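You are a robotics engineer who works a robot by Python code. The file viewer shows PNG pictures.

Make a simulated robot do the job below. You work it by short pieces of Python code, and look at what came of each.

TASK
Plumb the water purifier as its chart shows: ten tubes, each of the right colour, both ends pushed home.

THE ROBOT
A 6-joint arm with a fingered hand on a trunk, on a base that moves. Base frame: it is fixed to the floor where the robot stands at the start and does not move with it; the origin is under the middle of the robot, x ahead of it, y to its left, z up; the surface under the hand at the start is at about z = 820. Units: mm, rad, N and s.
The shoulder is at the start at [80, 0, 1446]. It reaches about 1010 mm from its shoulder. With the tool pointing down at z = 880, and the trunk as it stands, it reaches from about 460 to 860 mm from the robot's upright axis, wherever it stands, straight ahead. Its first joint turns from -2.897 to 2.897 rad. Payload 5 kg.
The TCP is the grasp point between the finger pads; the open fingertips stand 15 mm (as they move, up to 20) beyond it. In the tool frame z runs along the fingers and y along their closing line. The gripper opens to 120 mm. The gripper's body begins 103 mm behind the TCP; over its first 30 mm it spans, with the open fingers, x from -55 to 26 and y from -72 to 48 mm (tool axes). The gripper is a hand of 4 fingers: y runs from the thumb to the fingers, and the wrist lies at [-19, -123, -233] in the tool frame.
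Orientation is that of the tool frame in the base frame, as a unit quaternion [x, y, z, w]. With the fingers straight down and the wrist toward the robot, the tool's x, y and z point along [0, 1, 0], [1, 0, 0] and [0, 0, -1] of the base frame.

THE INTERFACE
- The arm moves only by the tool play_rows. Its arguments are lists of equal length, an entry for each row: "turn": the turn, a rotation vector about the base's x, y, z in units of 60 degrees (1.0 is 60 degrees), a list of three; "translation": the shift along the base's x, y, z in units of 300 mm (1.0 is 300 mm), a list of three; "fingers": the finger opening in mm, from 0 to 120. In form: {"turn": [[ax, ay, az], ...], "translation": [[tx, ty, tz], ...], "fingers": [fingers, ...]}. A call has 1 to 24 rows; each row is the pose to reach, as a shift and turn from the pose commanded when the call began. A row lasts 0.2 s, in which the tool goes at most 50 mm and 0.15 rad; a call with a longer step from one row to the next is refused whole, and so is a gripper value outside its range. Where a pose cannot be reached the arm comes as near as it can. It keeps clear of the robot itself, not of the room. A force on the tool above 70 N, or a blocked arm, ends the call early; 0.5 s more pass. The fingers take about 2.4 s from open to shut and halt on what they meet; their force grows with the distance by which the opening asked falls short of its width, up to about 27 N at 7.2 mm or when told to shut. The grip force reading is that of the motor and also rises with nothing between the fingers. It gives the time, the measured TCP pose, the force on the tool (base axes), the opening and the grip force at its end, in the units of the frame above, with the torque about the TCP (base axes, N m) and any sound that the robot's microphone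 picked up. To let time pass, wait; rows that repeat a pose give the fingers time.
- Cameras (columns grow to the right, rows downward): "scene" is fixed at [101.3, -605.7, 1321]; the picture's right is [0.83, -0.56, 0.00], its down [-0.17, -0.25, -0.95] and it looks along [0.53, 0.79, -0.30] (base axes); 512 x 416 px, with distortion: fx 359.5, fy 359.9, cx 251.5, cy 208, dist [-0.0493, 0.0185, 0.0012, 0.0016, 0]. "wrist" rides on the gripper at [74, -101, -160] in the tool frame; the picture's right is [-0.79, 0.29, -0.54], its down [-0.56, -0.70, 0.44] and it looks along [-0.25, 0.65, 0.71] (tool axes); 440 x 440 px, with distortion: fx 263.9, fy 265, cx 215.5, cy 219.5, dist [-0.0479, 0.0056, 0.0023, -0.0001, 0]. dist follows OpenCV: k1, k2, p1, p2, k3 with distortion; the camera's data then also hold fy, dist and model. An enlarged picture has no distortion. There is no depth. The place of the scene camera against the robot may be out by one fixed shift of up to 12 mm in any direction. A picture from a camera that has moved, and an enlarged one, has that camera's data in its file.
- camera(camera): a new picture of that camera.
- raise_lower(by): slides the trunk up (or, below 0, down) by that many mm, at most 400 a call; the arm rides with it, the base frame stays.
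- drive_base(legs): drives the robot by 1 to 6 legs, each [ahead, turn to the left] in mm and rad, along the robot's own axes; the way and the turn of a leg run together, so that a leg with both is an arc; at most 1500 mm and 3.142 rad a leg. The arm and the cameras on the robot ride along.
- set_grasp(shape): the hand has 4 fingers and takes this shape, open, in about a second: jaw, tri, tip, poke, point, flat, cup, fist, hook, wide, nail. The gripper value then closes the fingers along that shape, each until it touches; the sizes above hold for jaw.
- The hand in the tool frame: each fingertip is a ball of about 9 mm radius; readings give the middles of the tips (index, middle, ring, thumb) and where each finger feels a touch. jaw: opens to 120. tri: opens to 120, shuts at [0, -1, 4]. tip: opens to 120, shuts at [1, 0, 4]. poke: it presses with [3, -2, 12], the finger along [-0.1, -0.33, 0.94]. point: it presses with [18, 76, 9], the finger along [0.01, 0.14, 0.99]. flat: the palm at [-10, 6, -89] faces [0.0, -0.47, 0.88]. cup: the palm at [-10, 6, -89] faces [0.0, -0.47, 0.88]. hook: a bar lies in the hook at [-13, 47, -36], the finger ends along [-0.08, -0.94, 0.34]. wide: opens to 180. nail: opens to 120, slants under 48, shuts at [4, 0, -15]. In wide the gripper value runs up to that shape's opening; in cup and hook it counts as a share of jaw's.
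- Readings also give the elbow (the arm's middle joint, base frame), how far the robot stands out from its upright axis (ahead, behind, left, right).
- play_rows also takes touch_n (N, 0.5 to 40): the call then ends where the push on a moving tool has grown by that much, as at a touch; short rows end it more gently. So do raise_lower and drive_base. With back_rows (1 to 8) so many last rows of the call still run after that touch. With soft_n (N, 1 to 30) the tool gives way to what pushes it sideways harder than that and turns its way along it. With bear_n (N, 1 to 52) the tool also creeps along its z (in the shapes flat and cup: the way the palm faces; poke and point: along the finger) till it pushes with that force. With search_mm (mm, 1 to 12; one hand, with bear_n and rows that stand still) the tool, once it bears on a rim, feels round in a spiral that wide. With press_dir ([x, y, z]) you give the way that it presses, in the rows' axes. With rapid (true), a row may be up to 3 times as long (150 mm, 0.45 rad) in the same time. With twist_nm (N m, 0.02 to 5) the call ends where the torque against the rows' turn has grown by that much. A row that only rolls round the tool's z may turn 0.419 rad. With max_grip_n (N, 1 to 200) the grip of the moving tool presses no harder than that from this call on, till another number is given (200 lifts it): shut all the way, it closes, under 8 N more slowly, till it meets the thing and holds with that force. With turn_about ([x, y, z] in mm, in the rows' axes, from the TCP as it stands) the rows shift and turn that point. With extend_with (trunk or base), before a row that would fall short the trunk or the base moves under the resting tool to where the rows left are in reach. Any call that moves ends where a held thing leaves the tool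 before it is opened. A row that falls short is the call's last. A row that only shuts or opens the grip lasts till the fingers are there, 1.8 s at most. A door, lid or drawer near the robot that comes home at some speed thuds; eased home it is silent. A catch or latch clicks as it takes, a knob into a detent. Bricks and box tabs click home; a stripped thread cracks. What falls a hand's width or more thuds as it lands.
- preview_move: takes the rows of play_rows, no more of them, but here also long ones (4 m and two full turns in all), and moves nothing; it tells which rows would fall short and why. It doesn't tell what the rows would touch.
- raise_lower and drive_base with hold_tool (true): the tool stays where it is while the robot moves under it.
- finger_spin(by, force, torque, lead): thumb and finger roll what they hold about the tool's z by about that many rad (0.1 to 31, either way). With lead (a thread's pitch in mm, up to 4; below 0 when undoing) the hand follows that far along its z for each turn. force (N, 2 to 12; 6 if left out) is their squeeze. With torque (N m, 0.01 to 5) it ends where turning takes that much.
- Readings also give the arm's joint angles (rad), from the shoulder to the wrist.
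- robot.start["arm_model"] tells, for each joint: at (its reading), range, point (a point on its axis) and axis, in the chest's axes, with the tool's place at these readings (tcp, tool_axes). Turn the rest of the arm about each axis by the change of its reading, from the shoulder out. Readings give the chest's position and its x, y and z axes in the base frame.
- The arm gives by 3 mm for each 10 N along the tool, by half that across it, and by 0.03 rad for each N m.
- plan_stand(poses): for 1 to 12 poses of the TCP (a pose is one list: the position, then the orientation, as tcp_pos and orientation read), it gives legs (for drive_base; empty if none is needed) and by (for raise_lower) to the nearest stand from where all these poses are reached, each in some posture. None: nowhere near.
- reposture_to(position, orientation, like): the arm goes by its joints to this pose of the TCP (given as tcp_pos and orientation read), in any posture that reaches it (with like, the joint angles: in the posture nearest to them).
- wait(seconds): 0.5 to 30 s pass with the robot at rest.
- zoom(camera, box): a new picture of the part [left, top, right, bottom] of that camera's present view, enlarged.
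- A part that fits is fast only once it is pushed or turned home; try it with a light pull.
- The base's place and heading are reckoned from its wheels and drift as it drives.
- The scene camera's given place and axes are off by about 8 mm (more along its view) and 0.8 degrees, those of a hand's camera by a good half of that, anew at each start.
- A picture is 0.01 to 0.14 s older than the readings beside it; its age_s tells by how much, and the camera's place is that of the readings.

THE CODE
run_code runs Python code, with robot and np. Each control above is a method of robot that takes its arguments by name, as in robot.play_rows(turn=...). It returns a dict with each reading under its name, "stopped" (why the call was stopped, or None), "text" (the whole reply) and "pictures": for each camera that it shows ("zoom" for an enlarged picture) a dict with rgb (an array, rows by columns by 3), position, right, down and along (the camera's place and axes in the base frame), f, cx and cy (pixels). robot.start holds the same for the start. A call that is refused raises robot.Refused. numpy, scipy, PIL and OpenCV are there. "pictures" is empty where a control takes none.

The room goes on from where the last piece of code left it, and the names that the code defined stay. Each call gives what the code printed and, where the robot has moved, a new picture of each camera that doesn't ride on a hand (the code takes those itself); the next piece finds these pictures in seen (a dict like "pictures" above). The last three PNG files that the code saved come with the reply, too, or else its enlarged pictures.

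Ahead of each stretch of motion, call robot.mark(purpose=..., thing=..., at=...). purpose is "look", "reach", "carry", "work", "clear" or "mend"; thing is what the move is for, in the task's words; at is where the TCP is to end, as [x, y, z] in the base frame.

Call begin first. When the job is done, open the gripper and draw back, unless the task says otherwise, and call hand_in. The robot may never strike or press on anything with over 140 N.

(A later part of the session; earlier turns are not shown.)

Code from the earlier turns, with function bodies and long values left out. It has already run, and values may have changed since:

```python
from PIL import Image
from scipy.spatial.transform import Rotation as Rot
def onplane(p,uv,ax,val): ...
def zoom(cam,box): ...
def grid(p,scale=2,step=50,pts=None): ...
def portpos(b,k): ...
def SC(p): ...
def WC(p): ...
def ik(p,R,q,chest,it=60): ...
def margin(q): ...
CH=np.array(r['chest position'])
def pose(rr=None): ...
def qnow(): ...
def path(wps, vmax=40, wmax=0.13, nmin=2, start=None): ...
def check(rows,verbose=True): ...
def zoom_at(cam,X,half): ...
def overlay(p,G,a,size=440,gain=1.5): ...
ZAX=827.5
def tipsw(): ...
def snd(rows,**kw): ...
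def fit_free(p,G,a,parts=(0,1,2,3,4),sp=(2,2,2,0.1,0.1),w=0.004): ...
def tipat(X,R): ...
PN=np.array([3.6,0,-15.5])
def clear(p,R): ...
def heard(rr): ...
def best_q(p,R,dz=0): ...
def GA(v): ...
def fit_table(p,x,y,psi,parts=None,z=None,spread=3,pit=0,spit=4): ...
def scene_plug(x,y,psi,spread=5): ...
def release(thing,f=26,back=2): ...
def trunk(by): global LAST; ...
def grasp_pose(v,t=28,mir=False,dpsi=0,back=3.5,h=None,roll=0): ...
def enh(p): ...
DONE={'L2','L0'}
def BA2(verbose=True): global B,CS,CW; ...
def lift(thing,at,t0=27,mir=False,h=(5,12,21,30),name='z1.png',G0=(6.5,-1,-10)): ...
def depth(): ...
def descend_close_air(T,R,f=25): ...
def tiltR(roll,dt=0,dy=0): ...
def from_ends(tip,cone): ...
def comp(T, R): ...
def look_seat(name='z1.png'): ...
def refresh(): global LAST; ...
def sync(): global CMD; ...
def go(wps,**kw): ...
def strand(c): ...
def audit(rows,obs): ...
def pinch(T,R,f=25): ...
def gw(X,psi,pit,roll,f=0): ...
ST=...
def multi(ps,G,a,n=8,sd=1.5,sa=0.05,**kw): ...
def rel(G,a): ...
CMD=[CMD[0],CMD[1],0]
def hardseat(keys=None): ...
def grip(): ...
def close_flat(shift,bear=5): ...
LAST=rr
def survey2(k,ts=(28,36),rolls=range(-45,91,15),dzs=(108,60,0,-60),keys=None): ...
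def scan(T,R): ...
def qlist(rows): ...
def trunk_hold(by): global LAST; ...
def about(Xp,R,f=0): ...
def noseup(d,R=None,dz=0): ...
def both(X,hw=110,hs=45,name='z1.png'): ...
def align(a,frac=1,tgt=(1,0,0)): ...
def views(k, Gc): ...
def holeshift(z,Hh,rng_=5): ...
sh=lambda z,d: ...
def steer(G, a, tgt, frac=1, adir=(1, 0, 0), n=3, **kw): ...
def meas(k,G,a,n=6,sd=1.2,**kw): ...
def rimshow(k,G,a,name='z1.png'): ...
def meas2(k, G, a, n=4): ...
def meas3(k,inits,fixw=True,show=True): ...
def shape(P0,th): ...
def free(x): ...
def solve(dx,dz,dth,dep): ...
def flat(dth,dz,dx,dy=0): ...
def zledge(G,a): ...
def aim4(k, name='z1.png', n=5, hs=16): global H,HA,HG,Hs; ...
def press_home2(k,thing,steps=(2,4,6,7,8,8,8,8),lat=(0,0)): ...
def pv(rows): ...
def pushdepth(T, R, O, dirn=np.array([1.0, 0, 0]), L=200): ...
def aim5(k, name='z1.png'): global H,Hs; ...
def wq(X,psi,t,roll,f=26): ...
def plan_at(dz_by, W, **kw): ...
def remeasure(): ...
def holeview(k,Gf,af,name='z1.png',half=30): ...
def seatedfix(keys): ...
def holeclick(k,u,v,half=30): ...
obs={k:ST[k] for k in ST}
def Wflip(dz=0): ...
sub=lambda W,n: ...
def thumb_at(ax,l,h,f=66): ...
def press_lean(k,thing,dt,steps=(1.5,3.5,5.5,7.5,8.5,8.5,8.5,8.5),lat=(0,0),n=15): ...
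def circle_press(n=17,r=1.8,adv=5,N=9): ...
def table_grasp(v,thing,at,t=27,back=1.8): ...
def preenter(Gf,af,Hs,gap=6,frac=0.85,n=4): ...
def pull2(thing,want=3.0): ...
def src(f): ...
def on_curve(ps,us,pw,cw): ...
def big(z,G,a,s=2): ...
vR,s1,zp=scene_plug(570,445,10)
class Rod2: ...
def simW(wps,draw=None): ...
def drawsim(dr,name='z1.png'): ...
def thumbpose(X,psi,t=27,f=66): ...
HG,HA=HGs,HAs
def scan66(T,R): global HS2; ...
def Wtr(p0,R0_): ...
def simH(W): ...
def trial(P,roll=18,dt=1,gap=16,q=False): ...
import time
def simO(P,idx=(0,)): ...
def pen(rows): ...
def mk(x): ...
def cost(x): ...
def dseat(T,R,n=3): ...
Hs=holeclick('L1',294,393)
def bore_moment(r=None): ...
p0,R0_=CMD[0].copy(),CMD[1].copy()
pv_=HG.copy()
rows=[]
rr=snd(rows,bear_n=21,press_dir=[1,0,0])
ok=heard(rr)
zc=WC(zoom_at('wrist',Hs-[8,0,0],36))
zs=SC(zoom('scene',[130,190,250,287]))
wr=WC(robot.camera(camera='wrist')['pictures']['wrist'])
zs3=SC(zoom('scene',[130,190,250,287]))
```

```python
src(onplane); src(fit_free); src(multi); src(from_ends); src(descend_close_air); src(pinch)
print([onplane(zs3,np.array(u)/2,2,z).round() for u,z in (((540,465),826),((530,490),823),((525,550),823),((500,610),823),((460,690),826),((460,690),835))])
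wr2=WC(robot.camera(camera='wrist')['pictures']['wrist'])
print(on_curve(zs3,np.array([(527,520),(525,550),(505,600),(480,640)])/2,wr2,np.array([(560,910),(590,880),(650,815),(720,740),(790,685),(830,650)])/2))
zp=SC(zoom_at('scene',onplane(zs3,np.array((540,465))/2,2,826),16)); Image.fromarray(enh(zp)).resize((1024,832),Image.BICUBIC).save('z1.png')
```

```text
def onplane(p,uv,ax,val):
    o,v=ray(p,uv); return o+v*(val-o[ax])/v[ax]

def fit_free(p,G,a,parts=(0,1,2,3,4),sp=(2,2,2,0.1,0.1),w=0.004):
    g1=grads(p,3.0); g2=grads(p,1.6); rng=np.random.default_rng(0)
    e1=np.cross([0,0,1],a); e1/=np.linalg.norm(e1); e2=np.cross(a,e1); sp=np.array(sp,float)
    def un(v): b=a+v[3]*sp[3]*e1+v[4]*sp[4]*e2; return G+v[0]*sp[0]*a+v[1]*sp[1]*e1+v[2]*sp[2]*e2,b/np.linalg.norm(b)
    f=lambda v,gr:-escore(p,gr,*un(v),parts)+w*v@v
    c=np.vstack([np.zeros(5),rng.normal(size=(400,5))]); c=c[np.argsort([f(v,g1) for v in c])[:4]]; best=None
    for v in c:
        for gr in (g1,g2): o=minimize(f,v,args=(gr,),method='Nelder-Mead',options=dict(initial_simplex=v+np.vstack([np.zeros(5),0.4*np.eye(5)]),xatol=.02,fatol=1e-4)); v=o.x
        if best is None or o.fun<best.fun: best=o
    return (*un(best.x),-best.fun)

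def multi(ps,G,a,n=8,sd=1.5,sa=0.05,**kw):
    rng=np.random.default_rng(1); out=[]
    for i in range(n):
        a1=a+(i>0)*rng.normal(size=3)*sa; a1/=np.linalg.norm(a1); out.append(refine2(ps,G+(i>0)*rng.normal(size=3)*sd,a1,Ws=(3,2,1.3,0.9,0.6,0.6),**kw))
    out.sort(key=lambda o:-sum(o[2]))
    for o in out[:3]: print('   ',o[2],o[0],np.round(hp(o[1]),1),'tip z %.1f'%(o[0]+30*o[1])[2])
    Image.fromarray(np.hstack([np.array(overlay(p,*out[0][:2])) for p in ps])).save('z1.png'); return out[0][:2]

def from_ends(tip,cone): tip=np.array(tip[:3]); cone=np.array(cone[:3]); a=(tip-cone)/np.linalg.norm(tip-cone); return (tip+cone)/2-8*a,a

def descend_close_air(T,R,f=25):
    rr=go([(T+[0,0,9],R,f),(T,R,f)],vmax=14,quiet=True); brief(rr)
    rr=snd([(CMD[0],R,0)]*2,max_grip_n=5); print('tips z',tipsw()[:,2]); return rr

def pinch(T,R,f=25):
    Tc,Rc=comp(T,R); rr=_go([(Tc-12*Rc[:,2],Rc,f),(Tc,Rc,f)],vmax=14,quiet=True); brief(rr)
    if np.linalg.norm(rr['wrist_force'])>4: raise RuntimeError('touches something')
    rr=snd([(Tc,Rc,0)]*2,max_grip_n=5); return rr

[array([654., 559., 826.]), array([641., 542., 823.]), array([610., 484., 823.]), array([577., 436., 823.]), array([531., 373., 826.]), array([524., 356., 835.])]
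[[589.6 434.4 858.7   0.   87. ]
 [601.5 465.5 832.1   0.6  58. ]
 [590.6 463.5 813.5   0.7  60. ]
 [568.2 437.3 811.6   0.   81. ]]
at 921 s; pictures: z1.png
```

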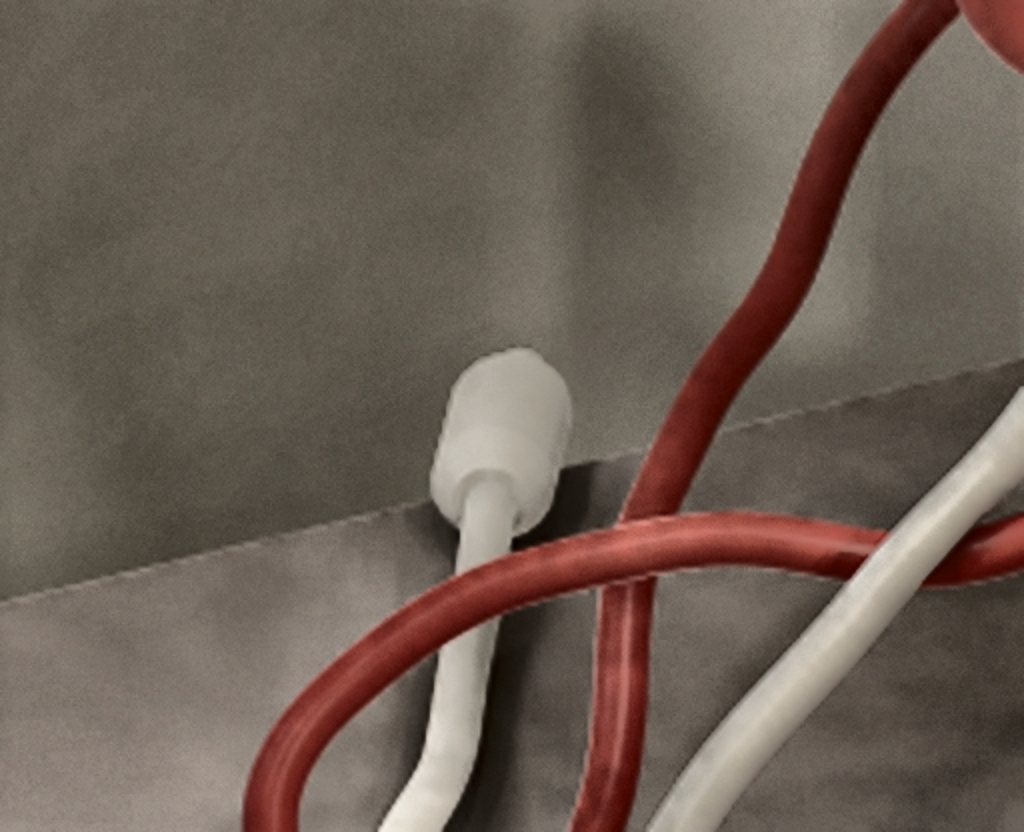

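```python
obs['seat']=hardseat(); S=hardseat()
vB,sc_,zp=scene_plug(648,548,56,spread=6); overlay(zp,*GA(vB)).save('z1.png')
# left red strand from the present wrist picture and the scene
print(on_curve(zs3,np.array([(700,318),(655,350),(628,395),(600,455),(580,495),(570,550)])/2,wr2,np.array([(425,787),(500,805),(570,795),(630,760),(690,725),(712,675),(745,655),(775,660)])/2))
Tg,Rg=grasp_pose(vB,t=27,back=2.0); print(Tg,scan(Tg,Rg),scan(Tg+[0,0,19],Rg),np.round(clear(Tg,Rg)),[(dz,best_q(Tg,Rg,dz)) for dz in (-124,-60,0)])
survey2('U3',ts=(14,20,26),rolls=(-20,-10,0,10,20),dzs=(108,60,0,-60,-124))
```

```text
scene plug [646.53 547.35  58.69   0.32] score 0.72
[[698.4 489.5 905.8   0.1  17. ]
 [672.3 480.9 899.3   0.   41. ]
 [654.2 471.2 886.1   0.   56. ]
 [635.7 461.8 866.8   0.   67. ]
 [623.8 457.2 853.5   0.   72. ]
 [602.4 423.7 846.6   0.   98. ]]
[647.48 548.91 814.36] {'R1': '-15(12)', 'W2': '18(17)'} {'R1': '-10(22)', 'W2': '12(17)', 'seat': '27(26)'} [ 1. 52. 76.] [(-124, ([-0.91, 0.75, 0.83, -0.66, -1.13, 1.76], 0.8)), (-60, ([-0.91, 0.84, 0.47, -0.77, -0.92, 1.98], 0.43)), (0, None)]
U3 14 -20 [267.   8. 127.] seat 5(6) R2 11(6) [(0, 0.14, -0.07), (-60, -0.0, -0.14), (-124, -0.07, -0.19)]
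U3 14 -10 [274.   8. 156.] seat 15(5) [(60, 0.17, 0.0), (0, 0.05, -0.09), (-60, -0.04, -0.16), (-124, -0.11, -0.22)]
U3 14 0 [282.   8. 190.] seat 15(5) [(108, 0.24, 0.08), (60, 0.13, -0.01), (0, 0.02, -0.11), (-60, -0.07, -0.19), (-124, -0.15, -0.26)]
U3 14 10 [282.   8. 228.] seat 8(3) [(108, 0.21, 0.08), (60, 0.11, -0.01), (0, -0.0, -0.12), (-60, -0.1, -0.21), (-124, -0.18, -0.3)]
U3 14 20 [275.   8. 268.] seat -3(3) W5 5(3) [(108, 0.21, 0.1), (60, 0.11, -0.01), (0, -0.01, -0.12), (-60, -0.11, -0.23), (-124, -0.2, -0.32)]
U3 20 -20 [267.   8. 130.] seat 5(6) R2 10(6) [(0, 0.1, -0.03), (-60, 0.02, -0.09), (-124, -0.04, -0.13)]
U3 20 -10 [274.   8. 158.] seat 15(5) [(108, 0.29, 0.12), (60, 0.17, 0.04), (0, 0.07, -0.04), (-60, -0.01, -0.11), (-124, -0.07, -0.17)]
U3 20 0 [282.   8. 190.] seat 15(5) [(108, 0.25, 0.12), (60, 0.15, 0.03), (0, 0.05, -0.06), (-60, -0.03, -0.14), (-124, -0.11, -0.21)]
U3 20 10 [280.   8. 226.] seat 8(3) W5 14(3) [(108, 0.24, 0.13), (60, 0.15, 0.03), (0, 0.04, -0.07), (-60, -0.06, -0.16), (-124, -0.14, -0.25)]
U3 20 20 [274.   8. 265.] seat -2(3) W5 4(3) [(108, 0.25, 0.15), (60, 0.15, 0.04), (0, 0.03, -0.07), (-60, -0.07, -0.18), (-124, -0.16, -0.28)]
U3 26 -20 [266.   9. 134.] seat 6(6) R2 10(6) [(60, 0.22, 0.09), (0, 0.13, 0.02), (-60, 0.06, -0.03), (-124, 0.01, -0.07)]
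U3 26 -10 [274.   9. 160.] seat 15(5) [(108, 0.3, 0.17), (60, 0.2, 0.09), (0, 0.11, 0.01), (-60, 0.04, -0.06), (-124, -0.02, -0.11)]
U3 26 0 [281.   9. 190.] seat 15(5) [(108, 0.29, 0.17), (60, 0.19, 0.09), (0, 0.1, -0.01), (-60, 0.01, -0.08), (-124, -0.06, -0.15)]
U3 26 10 [275.   9. 224.] seat 8(3) W5 13(3) [(108, 0.29, 0.18), (60, 0.19, 0.09), (0, 0.09, -0.02), (-60, -0.01, -0.11), (-124, -0.09, -0.19)]
U3 26 20 [269.   9. 261.] seat -1(3) W5 3(3) [(108, 0.3, 0.2), (60, 0.2, 0.1), (0, 0.08, -0.02), (-60, -0.02, -0.12), (-124, -0.12, -0.22)]
at 921 s; pictures: z1.png
```

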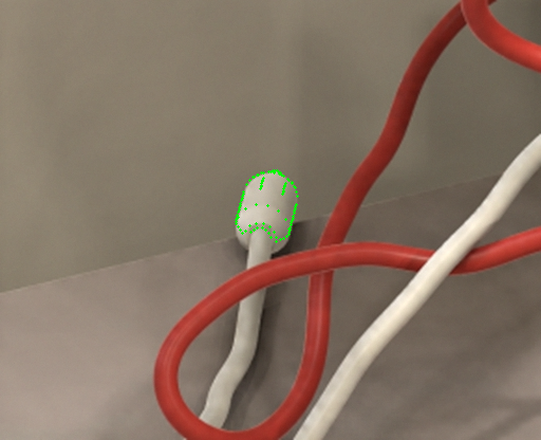

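```python
r1=ST['R1'][:,:3]; i0=int(np.argmin(np.linalg.norm(r1-[554,406,866],axis=1)))
ST['R1']=obs['R1']=strand(np.vstack([[[718,491,908],[698,489.5,906],[672,481,899],[654,471,886],[636,460,870],[620,450,858],[600,428,850],[572,410,850],[548,403,862],[548,407,880]],r1[i0+8::4]-[0,0,3]]))
obs['W1']=strand([[715,412,909],[690,404,905],[650,380,895],[590,362,865],[535,360,835]])
ob_={k:obs[k] for k in ('R1','R2','W2','W1','seat')}
p0,R0_=pose()
def Wout(p0,R0_):
    return [(p0+R0_@[0,0,-18]+[-8,0,0],R0_,26),wq((695,422,945),10,32,14),wq((655,430,955),36,36,4),wq((598,440,945),54,36,-2),wq((570,490,905),60,32,0),wq((600,530,866),60,28,0),(Tg+[-6,-2,22],Rg,26)]
W=Wout(p0,R0_); rows=path(W,start=[p0,R0_,26],vmax=34); check(rows); print(pv(rows))
for i,(p,R,f) in enumerate(rows): print(i,(p+R@PN).round(),scan(p,R),np.round(clear(p,R)))
```

```text
rows 16 ik True joint margin 0.28 max dq 0.18 q [-0.91  0.72  0.96 -0.64 -1.21  1.7 ] clear table/board/wall [23. 17. 78.]
every row is in reach
0 [722. 405. 925.] {'R1': '13(11)', 'W2': '-27(15)', 'seat': '10(1)', 'W1': '5(23)'} [ 85.  17. 106.]
1 [708. 408. 936.] {'R1': '21(11)', 'R2': '22(12)', 'W2': '-30(15)', 'seat': '20(0)', 'W1': '16(23)'} [ 96.  33. 105.]
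2 [696. 422. 945.] {'R2': '25(12)', 'W2': '-18(15)', 'seat': '23(0)', 'W1': '20(0)'} [103.  40.  97.]
3 [685. 425. 949.] {'R2': '21(12)', 'W2': '-17(15)', 'W1': '25(0)'} [108.  46. 104.]
4 [676. 427. 952.] {'R2': '16(12)', 'W2': '-17(15)'} [112.  52. 114.]
5 [667. 428. 954.] {'R2': '13(12)', 'W2': '-16(15)'} [115.  58. 123.]
6 [654. 430. 955.] {'R2': '11(12)', 'W2': '-11(15)'} [117.  67. 124.]
7 [633. 433. 953.] {'R2': '14(12)', 'W2': '-6(14)'} [116.  83. 127.]
8 [609. 437. 948.] {'R2': '23(12)', 'W2': '0(14)'} [113. 100. 131.]
9 [591. 446. 941.] {'R1': '29(23)', 'W2': '2(14)'} [106. 112. 128.]
10 [575. 471. 921.] {'R1': '11(11)', 'W2': '4(14)'} [ 87. 122. 152.]
11 [571. 496. 900.] {'R1': '12(21)', 'W2': '23(14)'} [ 67. 123. 129.]
12 [586. 519. 877.] {'R1': '19(12)', 'W2': '26(15)'} [ 47. 107. 101.]
13 [608. 534. 861.] {'R1': '6(3)', 'W2': '26(16)'} [32. 85. 91.]
14 [628. 541. 854.] {'R1': '3(21)', 'W2': '18(16)'} [25. 65. 82.]
15 [639. 544. 852.] {'R1': '-2(22)', 'W2': '15(16)'} [23. 54. 78.]
at 921 s; pictures: scene
```

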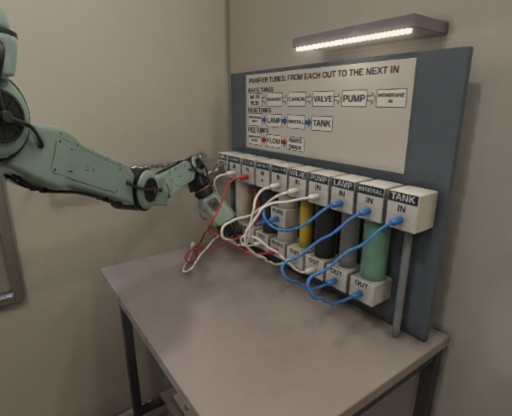

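```python
F=np.array(LAST['wrist_force']); print(F)
release('white plug in SEDIMENT OUT'); time.sleep(0.5); sync()
def Wout(p0,R0_):
    return [(p0+R0_@[0,0,-18]+[-6,2,0],R0_,26),wq((695,422,945),10,32,14),wq((652,429,953),36,36,4),wq((590,438,942),54,36,-2),wq((562,490,905),60,32,0),wq((612,536,862),60,28,0)]
W=Wout(CMD[0].copy(),CMD[1].copy()); rows=path(W,vmax=34); assert check(rows); audit(rows,ob_); s_=pv(rows); print(s_); assert 'every row' in s_
robot.mark(purpose='reach',thing='last white tube, free plug',at=Tg.tolist())
go(W,vmax=34); print(LAST['wrist_force'])
wrE=WC(robot.camera(camera='wrist')['pictures']['wrist']); Image.fromarray(enh(wrE)).resize((880,880),Image.BICUBIC).save('z1.png')
zs=SC(zoom('scene',[130,190,250,287])); grid(dict(rgb=enh(zs)),2,50).save('z2.png')
```

```text
[7.3 1.3 0.1]
rows 15 ik True joint margin 0.30 max dq 0.17 q [-0.93  0.63  1.14 -0.62 -1.28  1.65] clear table/board/wall [32. 16. 91.]
audit (mm,row,part) {'R1': (6, 14, 3), 'R2': (11, 6, 12), 'W2': (-26, 1, 15), 'W1': (4, 0, 23), 'seat': (9, 0, 0)} forearm low 931
every row is in reach
rows 15 ik True joint margin 0.30 max dq 0.17 q [-0.93  0.63  1.14 -0.62 -1.28  1.65] clear table/board/wall [32. 16. 91.]
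t 925.2 {'stopped': None, 'tcp_pos': [613.2, 537.2, 848.1], 'wrist_force': [-0.4, -0.3, -0.8], 'ft_torque': [0.0, -0.01, -0.03], 'finger_gap': 27.0, 'grasp_force': 0.1} tips [4.8, 22.7, -14.8] [3.6, -24.0, -15.9]
   joints allow a turn about the tool's z of: [1.047, -2.967]
settled by [-0.9   1.1  -0.25]
[-0.4, -0.3, -0.8]
at 925 s; pictures: scene, z1.png, z2.png
```

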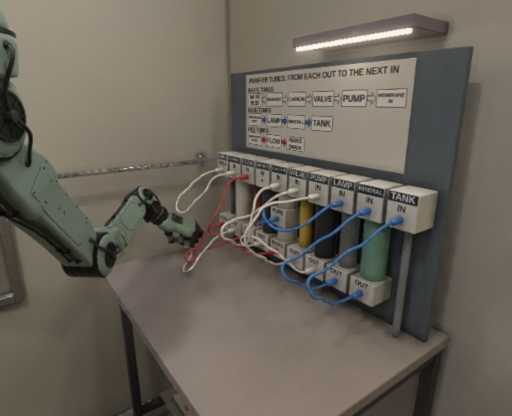

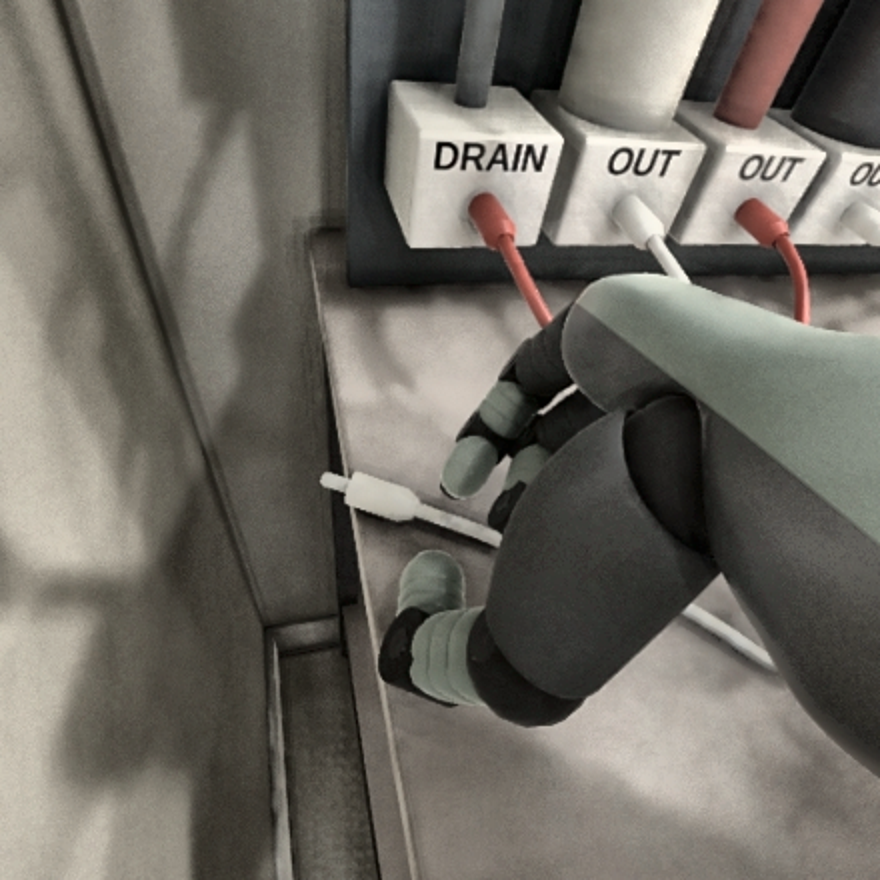

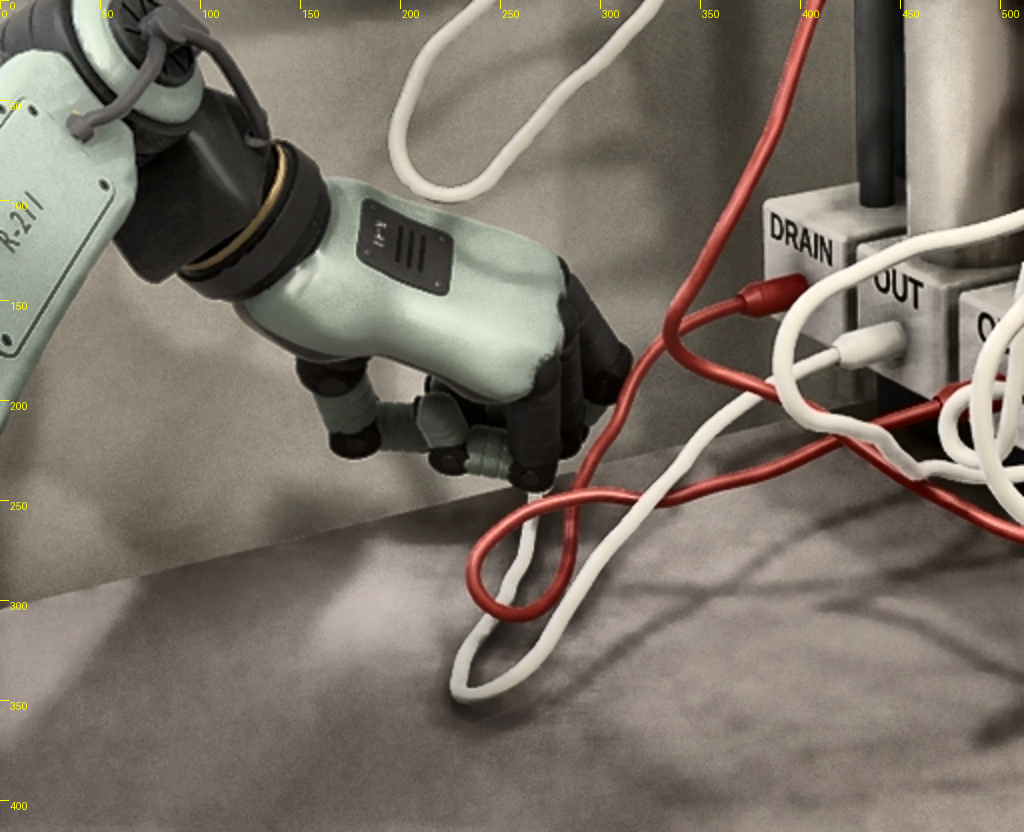

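```python
X=onplane(wrE,np.array([385,498])/2,2,ZAX); print(X)
zw=WC(zoom_at('wrist',X,37)); v,sc_=fit_table(zw,X[0],X[1],58,spread=4); print(v,sc_); big(zw,*GA(v)).save('z1.png')
print('edge',[onplane(wrE,np.array(u)/2,2,820).round() for u in ((340,440),(352,520),(372,620))])
Tg,Rg=grasp_pose(v,t=27,back=1.8); print(Tg,scan(Tg,Rg),scan(Tg+[0,0,19],Rg),'tips',[(Tg+Rg@x).round() for x in ([4.5,23,-15],[3.5,-24,-16])])
```

```text
[647.9  550.02 827.5 ]
[646.87 550.    57.85  -1.87] 0.9353714784323309
edge [array([690., 565., 820.]), array([644., 565., 820.]), array([598., 563., 820.])]
[647.95 551.72 814.36] {'R1': '-12(12)', 'W2': '21(17)'} {'R1': '-4(22)', 'W2': '15(17)', 'seat': '28(26)'} tips [array([666., 537., 830.]), array([625., 561., 830.])]
at 925 s; pictures: z1.png
```

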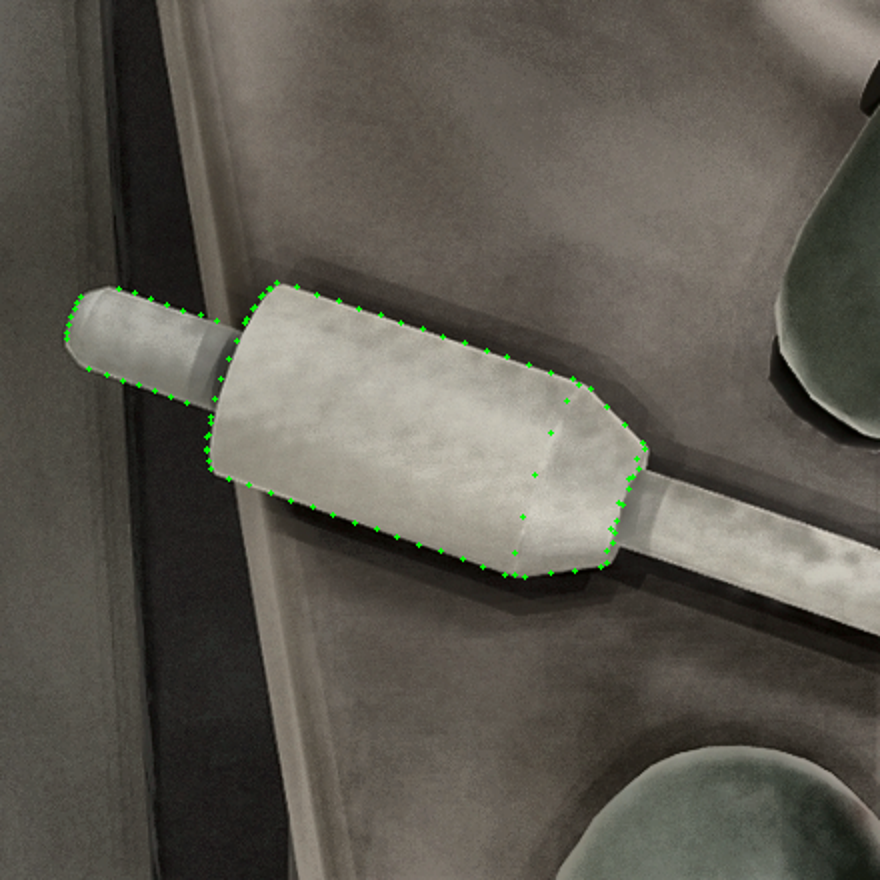

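```python
v2=v.copy(); v2[3]=0
Tg,Rg=grasp_pose(v2,t=27,back=2.2); Tc,Rc=comp(Tg,Rg)
rows=path([(Tc+[-5,-1,17],Rc,26),(Tc+[0,0,8],Rc,26),(Tc+[0,0,2.0],Rc,26)],vmax=13); assert check(rows); s_=pv(rows); assert 'every row' in s_
rr=snd(rows); refresh(); print(rr['wrist_force'])
zw=WC(zoom_at('wrist',GA(v2)[0],42)); v3,sc_=fit_table(zw,*v2[:3],spread=1.5); print(v3,sc_); big(zw,*GA(v3)).save('z1.png'); rel(*GA(v3))
Image.fromarray(enh(zoom_at('scene',np.array([630,500,860.]),30))).resize((1024,832),Image.BICUBIC).save('z2.png')
```

```text
rows 7 ik True joint margin 0.74 max dq 0.07 q [-0.91  0.77  0.79 -0.67 -1.14  1.79] clear table/board/wall [ 2. 49. 70.]
t 927.0 {'stopped': None, 'tcp_pos': [648.9, 550.4, 816.7], 'wrist_force': [0.4, -0.1, -0.7], 'ft_torque': [-0.01, 0.0, -0.04], 'finger_gap': 27.0, 'grasp_force': 0.1} tips [4.8, 22.7, -14.8] [3.6, -24.0, -15.9]
   joints allow a turn about the tool's z of: [0.349, -2.443]
[0.4, -0.1, -0.7]
[648.18 549.76  58.51  -0.18] 0.9545098097204666
tips along/side/up [[-0.6, -23.3, 3.6], [-1.4, 23.4, 4.2]]
at 927 s; pictures: scene, z1.png, z2.png
```

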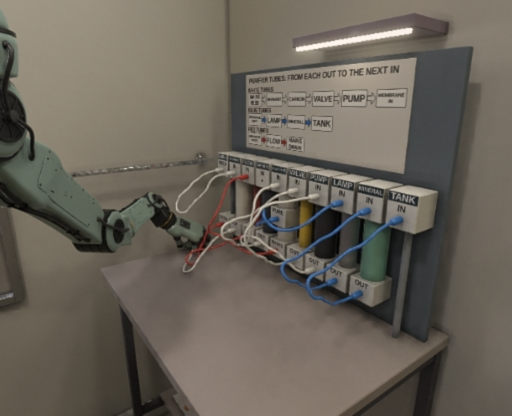

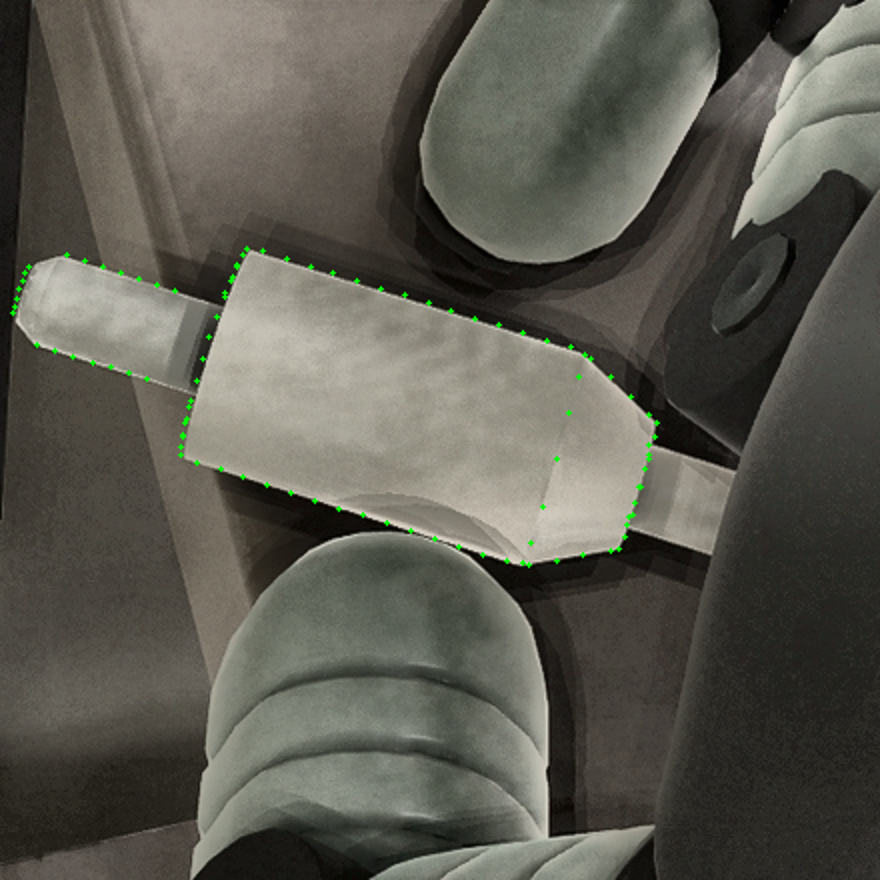

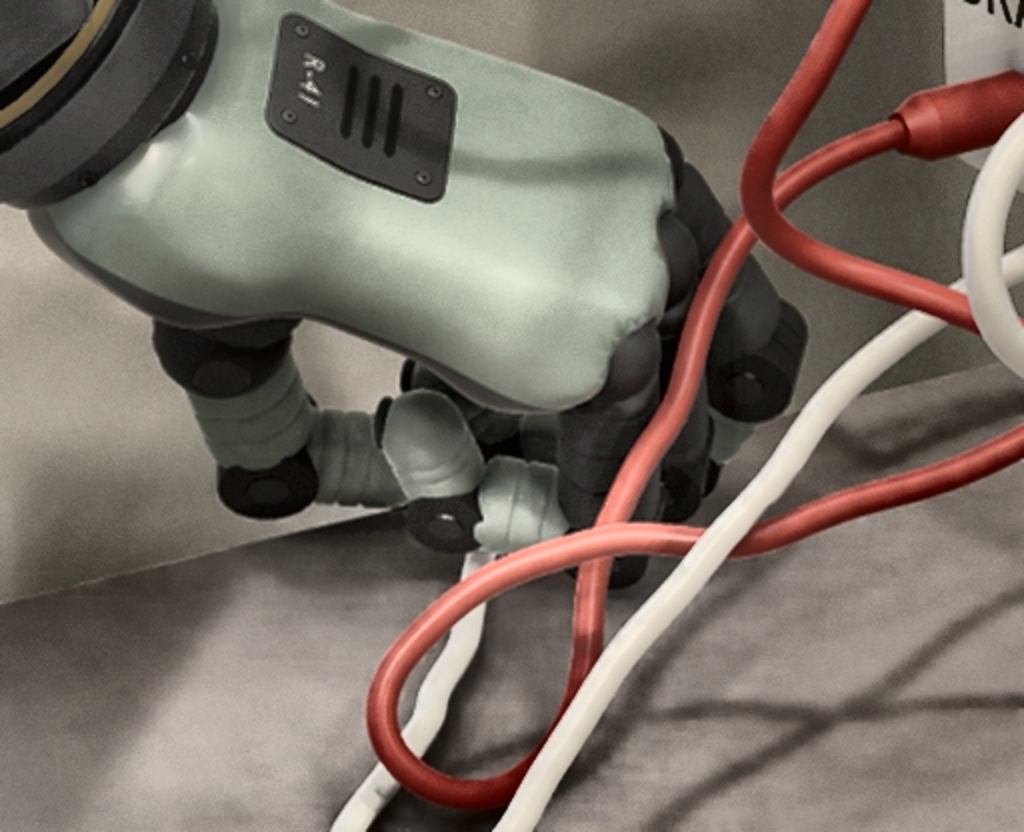

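```python
G,a=GA(v3); tp=tipsw(); e2=np.cross([0,0,1],a); mid=tp.mean(0); sh_=-(mid-(G-2.0*a)); sh_+=e2*0.3; sh_[2]=829.9-mid[2]; print('shift',sh_)
rr=close_flat(sh_,bear=5); lift('last white tube, free plug to CARBON IN',portpos(B,'U3')-[16,0,0],t0=27,h=(4,9,15,20),G0=(4,-1,-10)); grip()
zs=SC(zoom('scene',[110,150,270,280])); grid(dict(rgb=enh(zs)),2,50).save('z2.png')
```

```text
shift [-0.71 -0.71 -1.54]
on table [-1.1, -0.3, 5.0] [[-2.6, 16.0, -7.0], None, None, [-2.9, -24.4, -7.2]]
t 928.7 {'stopped': None, 'tcp_pos': [646.5, 549.0, 814.0], 'wrist_force': [0.2, -0.1, 4.8], 'ft_torque': [-0.02, 0.02, -0.01], 'finger_gap': 12.9, 'grasp_force': 1.2} tips [5.1, 13.3, -14.2] [3.3, -19.0, -17.6]
   mean force: [-1.07, 0.29, 4.42] | touch: [[-0.5, 12.2, -9.5], -, -, [-1.7, -15.4, -9.5]] | joints allow a turn about the tool's z of: [0.349, -2.443]
t 929.6 {'stopped': None, 'tcp_pos': [647.5, 550.3, 813.6], 'wrist_force': [-1.9, 0.5, 4.1], 'ft_torque': [-0.02, 0.02, 0.01], 'finger_gap': 7.4, 'grasp_force': 27.1} tips [6.2, 9.4, -15.0] [2.7, -17.2, -17.5]
   mean force: [-0.63, 1.05, 4.1] | touch: [[6.5, 4.1, -14.4], -, -, [3.9, -11.1, -12.8]] | joints allow a turn about the tool's z of: [0.349, -2.443]
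t 930.8 {'stopped': None, 'tcp_pos': [648.4, 549.4, 831.5], 'wrist_force': [-0.3, -0.5, 0.2], 'ft_torque': [0.0, -0.02, 0.0], 'finger_gap': 6.1, 'grasp_force': 12.1} tips [6.4, 9.8, -14.2] [1.6, -17.1, -17.5]
   touch: [[5.2, 4.3, -13.4], -, -, [3.0, -10.1, -15.0]] | joints allow a turn about the tool's z of: [0.524, -2.443]
in hand G [  3.9   -1.67 -10.43] t/yaw 26.7/-7.4 inliers 106/106 others [(61, '15.7/-14.7', -6.8)] | tip [660.33 576.35 842.82] axis [0.42 0.91 0.  ]
in hand [  3.9  -1.7 -10.4] t 26.7 yaw -7.4 back 2.7 off 4.4
at 931 s; pictures: scene, z1.png, z2.png
```

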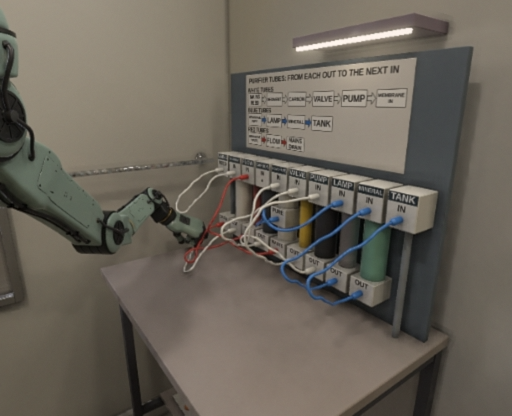

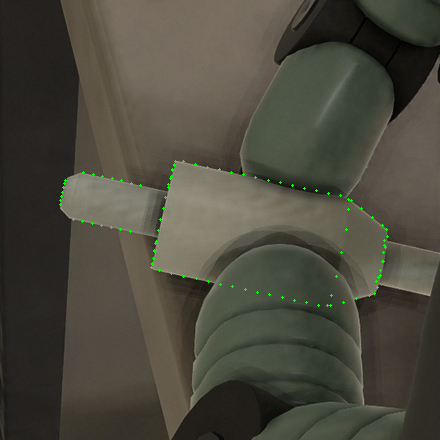

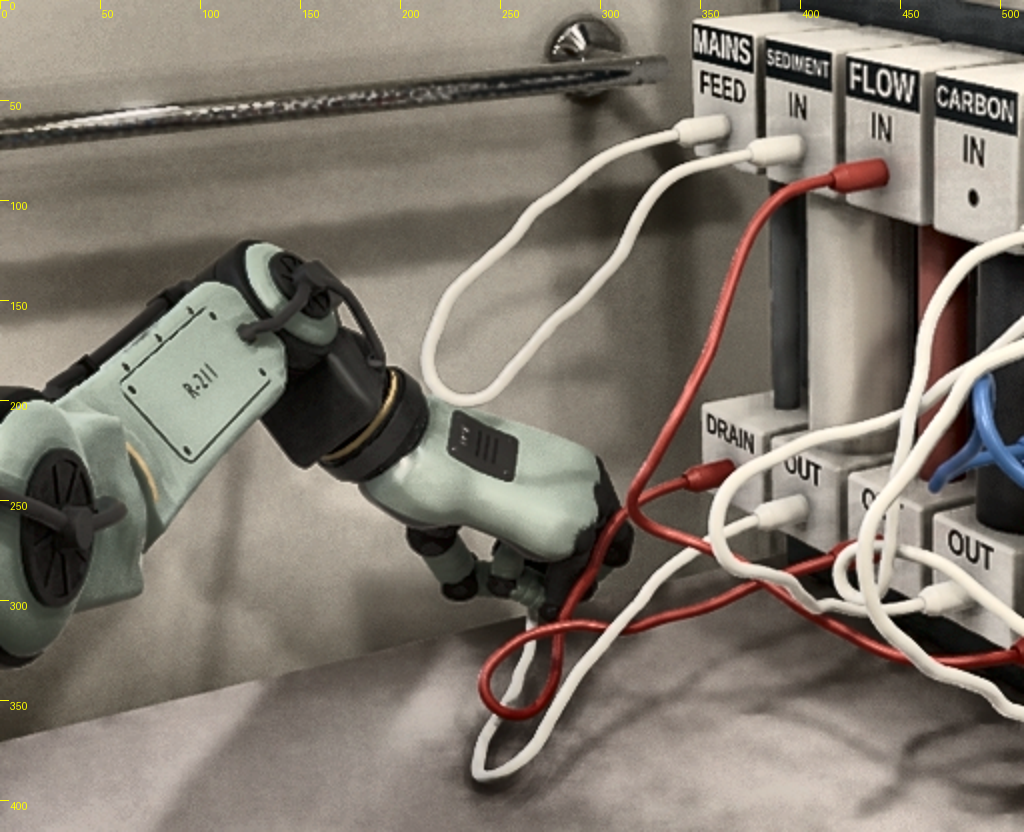

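```python
pts=[(680,135),(600,160),(520,230),(450,295),(428,360),(445,393),(478,402),(520,360),(600,275),(650,195),(700,163),(750,153)]; ys=[490,491,489,484,474,462,448,432,420,416,414,413]
c=np.array([onplane(zs,np.array(u)/2,1,y) for u,y in zip(pts,ys)]); print(c.round()); ST['W2']=obs['W2']=strand(c)
ob_={k:obs[k] for k in ('R1','R2','W2','W3','W5','B2','seat')}
WA=[gw((610,548,844),72,2,0),gw((540,525,848),88,4,0),gw((485,465,858),92,9,0),gw((470,375,886),74,22,0)]
rows=path(WA,vmax=28,wmax=0.1); check(rows); print(pv(rows))
for i,(p,R,f) in enumerate(rows): print(i,(p+R@HG).round(),scan(p,R))
print([scan(WA[-1][0]+[0,0,z],WA[-1][1]) for z in range(0,240,30)])
H=portpos(B,'U3'); print(H)
UP=225; q0=ik(WA[-1][0],WA[-1][1],qnow(),np.array(LAST['chest position']))[0]
for roll in (0,5):
    Ri=tiltR(roll,0); WB=[gw((530,310,1125),48,24,4),gw((620,268,1122),18,16,8),(tipat(H-[18,0,0],Ri),Ri,0)]
    rws=path(WB,start=[WA[-1][0]+[0,0,UP],WA[-1][1],0],vmax=30,wmax=0.1); q=q0.copy(); ch=np.array(LAST['chest position'])+[0,0,UP]; ms=[]
    for p,R,f in rws: q,ok=ik(p,R,q,ch); ms.append(round(float(margin(q)),2))
    print(roll,ms,[scan(p,R) for p,R,f in rws if scan(p,R)])
```

```text
[[ 722.  490. 1108.]
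 [ 673.  491. 1099.]
 [ 623.  489. 1067.]
 [ 580.  484. 1039.]
 [ 561.  474. 1009.]
 [ 565.  462.  994.]
 [ 576.  448.  991.]
 [ 594.  432. 1014.]
 [ 634.  420. 1055.]
 [ 662.  416. 1094.]
 [ 691.  414. 1108.]
 [ 720.  413. 1110.]]
rows 13 ik True joint margin 0.47 max dq 0.15 q [-0.86 -0.08  2.1  -0.42 -1.13  1.58] clear table/board/wall [18. 56. 79.]
every row is in reach
0 [636. 549. 843.] {'R1': '-2(22)', 'W2': '10(15)'}
1 [615. 548. 844.] {'R1': '9(22)', 'W2': '17(15)'}
2 [589. 545. 845.] {'R1': '18(21)', 'W2': '30(15)'}
3 [564. 537. 846.] {'R1': '16(12)'}
4 [541. 526. 848.] {'R1': '6(12)'}
5 [519. 510. 850.] {'R1': '-1(12)'}
6 [498. 488. 854.] {'R1': '8(22)'}
7 [485. 466. 858.] {'R1': '16(3)'}
8 [479. 444. 863.] {'R1': '4(3)'}
9 [475. 422. 869.] {'R1': '22(3)'}
10 [471. 399. 877.] {}
11 [470. 383. 883.] {}
12 [470. 375. 886.] {}
[{}, {}, {}, {}, {}, {}, {}, {}]
[ 750.61  258.83 1109.56]
0 [0.46, 0.46, 0.46, 0.47, 0.49, 0.52, 0.56, 0.49, 0.43, 0.38, 0.32, 0.26, 0.21, 0.17, 0.15, 0.14, 0.14] [{'R2': '25(5)'}, {'R2': '23(5)', 'seat': '28(5)'}, {'R2': '22(5)', 'seat': '24(5)'}]
5 [0.46, 0.46, 0.46, 0.47, 0.49, 0.53, 0.54, 0.47, 0.41, 0.35, 0.29, 0.23, 0.18, 0.15, 0.14, 0.14] [{'R2': '28(5)'}, {'R2': '25(5)'}, {'R2': '25(5)', 'seat': '26(5)'}]
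at 931 s; pictures: scene
```

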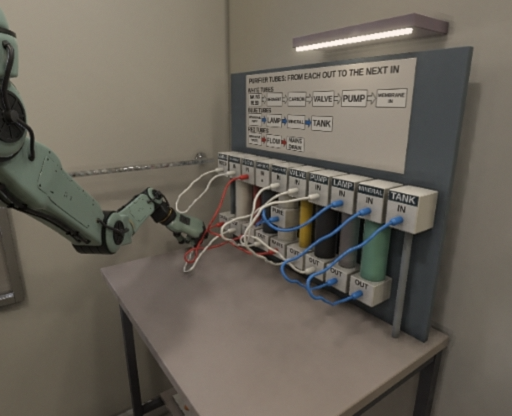

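```python
WA=[gw((608,550,844),72,2,0),gw((532,532,848),86,4,0),gw((474,468,858),88,9,0),gw((464,378,884),74,22,0)]
rows=path(WA,vmax=28,wmax=0.1); assert check(rows); audit(rows,ob_); s_=pv(rows); assert 'every row' in s_
rr=snd(rows)
if rr['stopped'] or rr['finger_gap']<1: raise RuntimeError('stop')
zw,Gf,af=remeasure(); grip()
zs=SC(zoom('scene',[110,180,280,318])); grid(dict(rgb=enh(zs)),2,50).save('z2.png')
wr=WC(robot.camera(camera='wrist')['pictures']['wrist']); Image.fromarray(enh(wr)).resize((880,880),Image.BICUBIC).save('z1.png')
```

```text
rows 13 ik True joint margin 0.47 max dq 0.14 q [-0.88 -0.09  2.1  -0.44 -1.13  1.6 ] clear table/board/wall [18. 56. 78.]
audit (mm,row,part) {'R1': (-2, 0, 22), 'R2': (96, 12, 3), 'W2': (11, 0, 15), 'W3': (147, 12, 4), 'W5': (170, 12, 4), 'B2': (218, 12, 4), 'seat': (35, 0, 26)} forearm low 873
t 933.9 {'stopped': None, 'tcp_pos': [465.3, 381.3, 873.1], 'wrist_force': [0.0, 0.6, 0.1], 'ft_torque': [-0.02, 0.02, 0.04], 'finger_gap': 5.0, 'grasp_force': 12.0} tips [5.3, 10.0, -14.0] [2.1, -17.1, -16.4]
   touch: [[4.4, 3.4, -13.6], -, -, [3.7, -10.7, -12.7]] | joints allow a turn about the tool's z of: [1.396, -0.698]
in hand G [ 3.35 -1.76 -9.56] t/yaw 25.5/-7.2 inliers 129/135 others [] | tip [470.84 404.95 893.31] axis [0.26 0.88 0.39]
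in hand [ 3.4 -1.8 -9.6] t 25.5 yaw -7.2 back 2.5 off 5.5
at 934 s; pictures: scene, z2.png, z1.png
```

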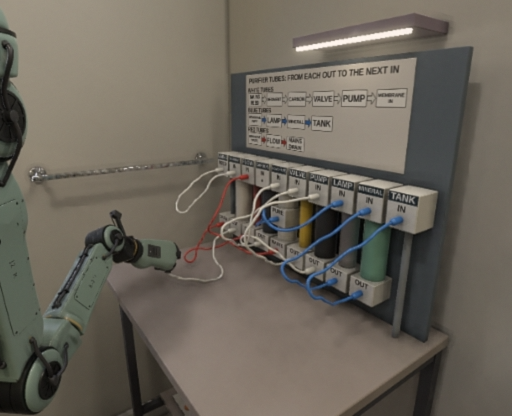

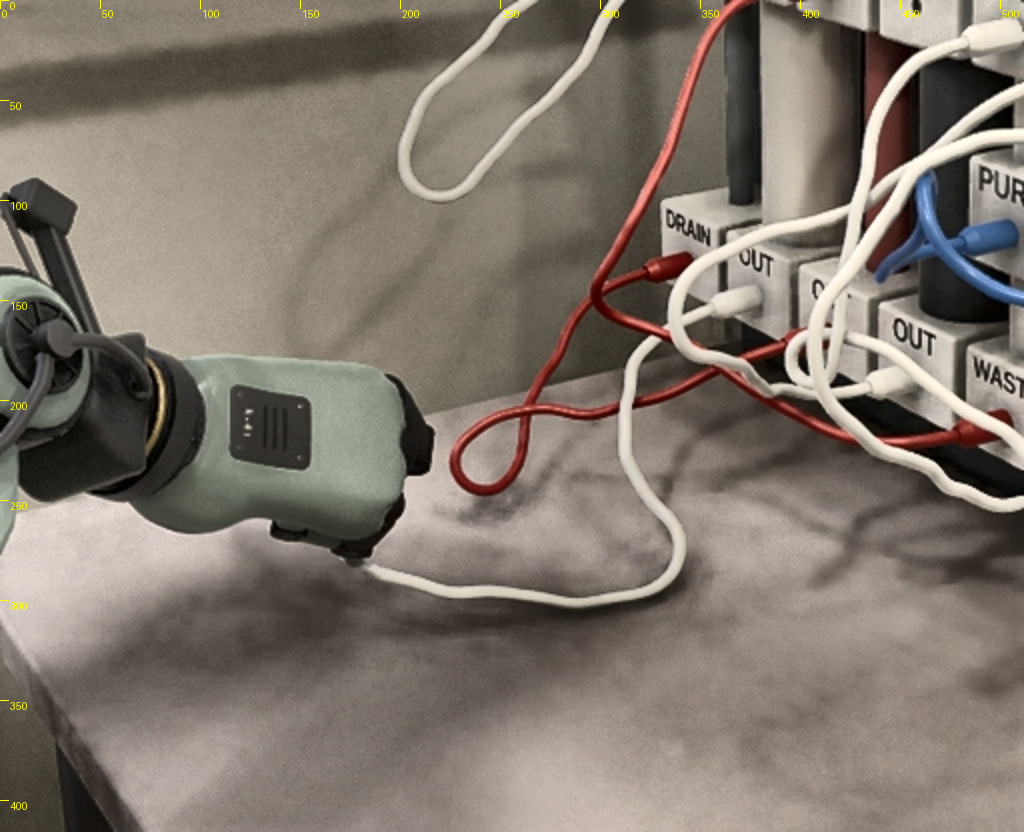

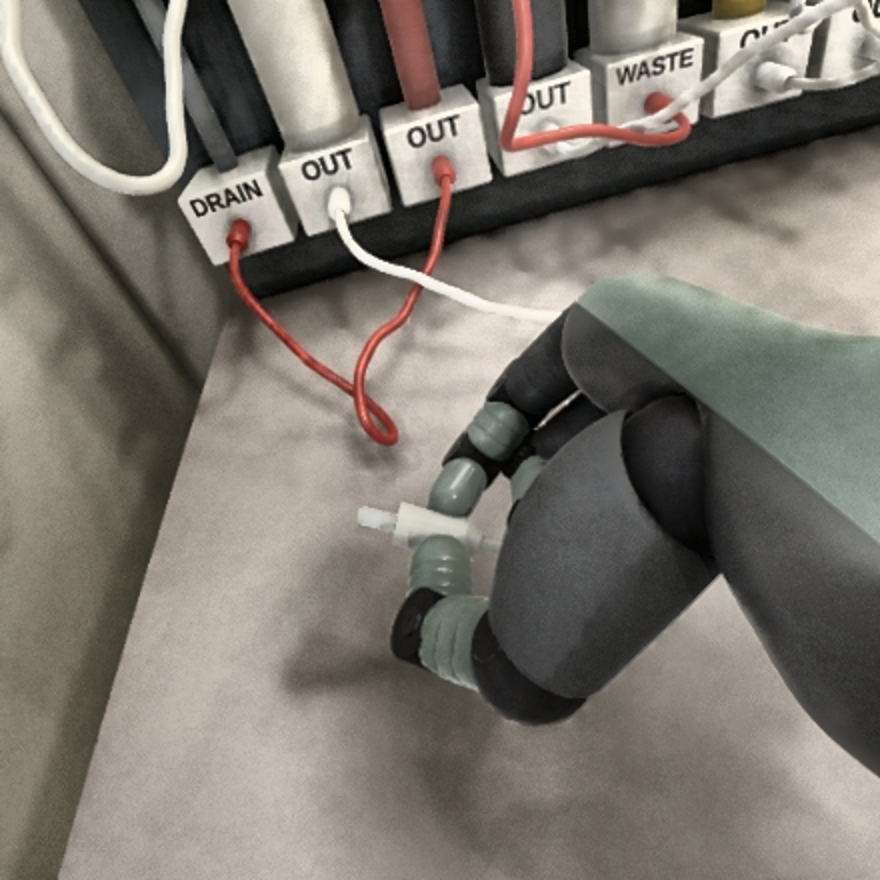

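```python
print(LAST['trunk travel left (down, up)'])
trunk(232); print(LAST['chest position'][2]-CH[2],LAST['finger_gap'],LAST['grasp_force'])
if LAST['finger_gap']<1: raise RuntimeError('lost')
zw,Gf,af=remeasure(); grip()
Ri=tiltR(2,2); WB=[gw((530,312,1125),48,24,4),gw((620,268,1122),18,16,6),(tipat(H-[18,0,0],Ri),Ri,0)]
rows=path(WB,vmax=30,wmax=0.1); ok=check(rows); audit(rows,ob_); s_=pv(rows); print(s_)
zs=SC(zoom('scene',[110,140,300,294])); Image.fromarray(enh(zs)).resize((1024,832),Image.BICUBIC).save('z2.png')
```

```text
[-598.0, 242.0]
t 937.1 {'stopped': None, 'tcp_pos': [465.0, 382.0, 1103.5], 'wrist_force': [-0.2, 0.2, -1.0], 'ft_torque': [0.02, 0.0, 0.01], 'finger_gap': 5.1, 'grasp_force': 12.3} tips [5.3, 10.0, -14.0] [1.8, -17.0, -17.0]
   touch: [[3.1, 3.7, -10.3], -, -, [1.8, -10.4, -13.4]]
105.80000000000018 5.1 12.3
in hand G [ 3.02 -1.88 -8.2 ] t/yaw 9.4/-9.5 inliers 123/129 others [(105, '29.8/2.8', -11.9), (102, '13.9/-6.8', -7.5)] | tip [ 467.67  401.96 1130.56] axis [0.17 0.76 0.63]
in hand [ 3.  -1.9 -8.2] t 9.4 yaw -9.5 back 0.9 off 7.3
rows 17 ik True joint margin 0.03 max dq 0.22 q [-0.59  0.94  0.71 -0.59 -1.92  2.26] clear table/board/wall [271.  31. 190.]
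audit (mm,row,part) {'R1': (206, 16, 5), 'R2': (25, 16, 5), 'W2': (100, 16, 5), 'W3': (80, 16, 3), 'W5': (35, 16, 2), 'B2': (106, 16, 0), 'seat': (24, 16, 5)} forearm low 1106
every row is in reach
at 942 s; pictures: scene, z2.png
```

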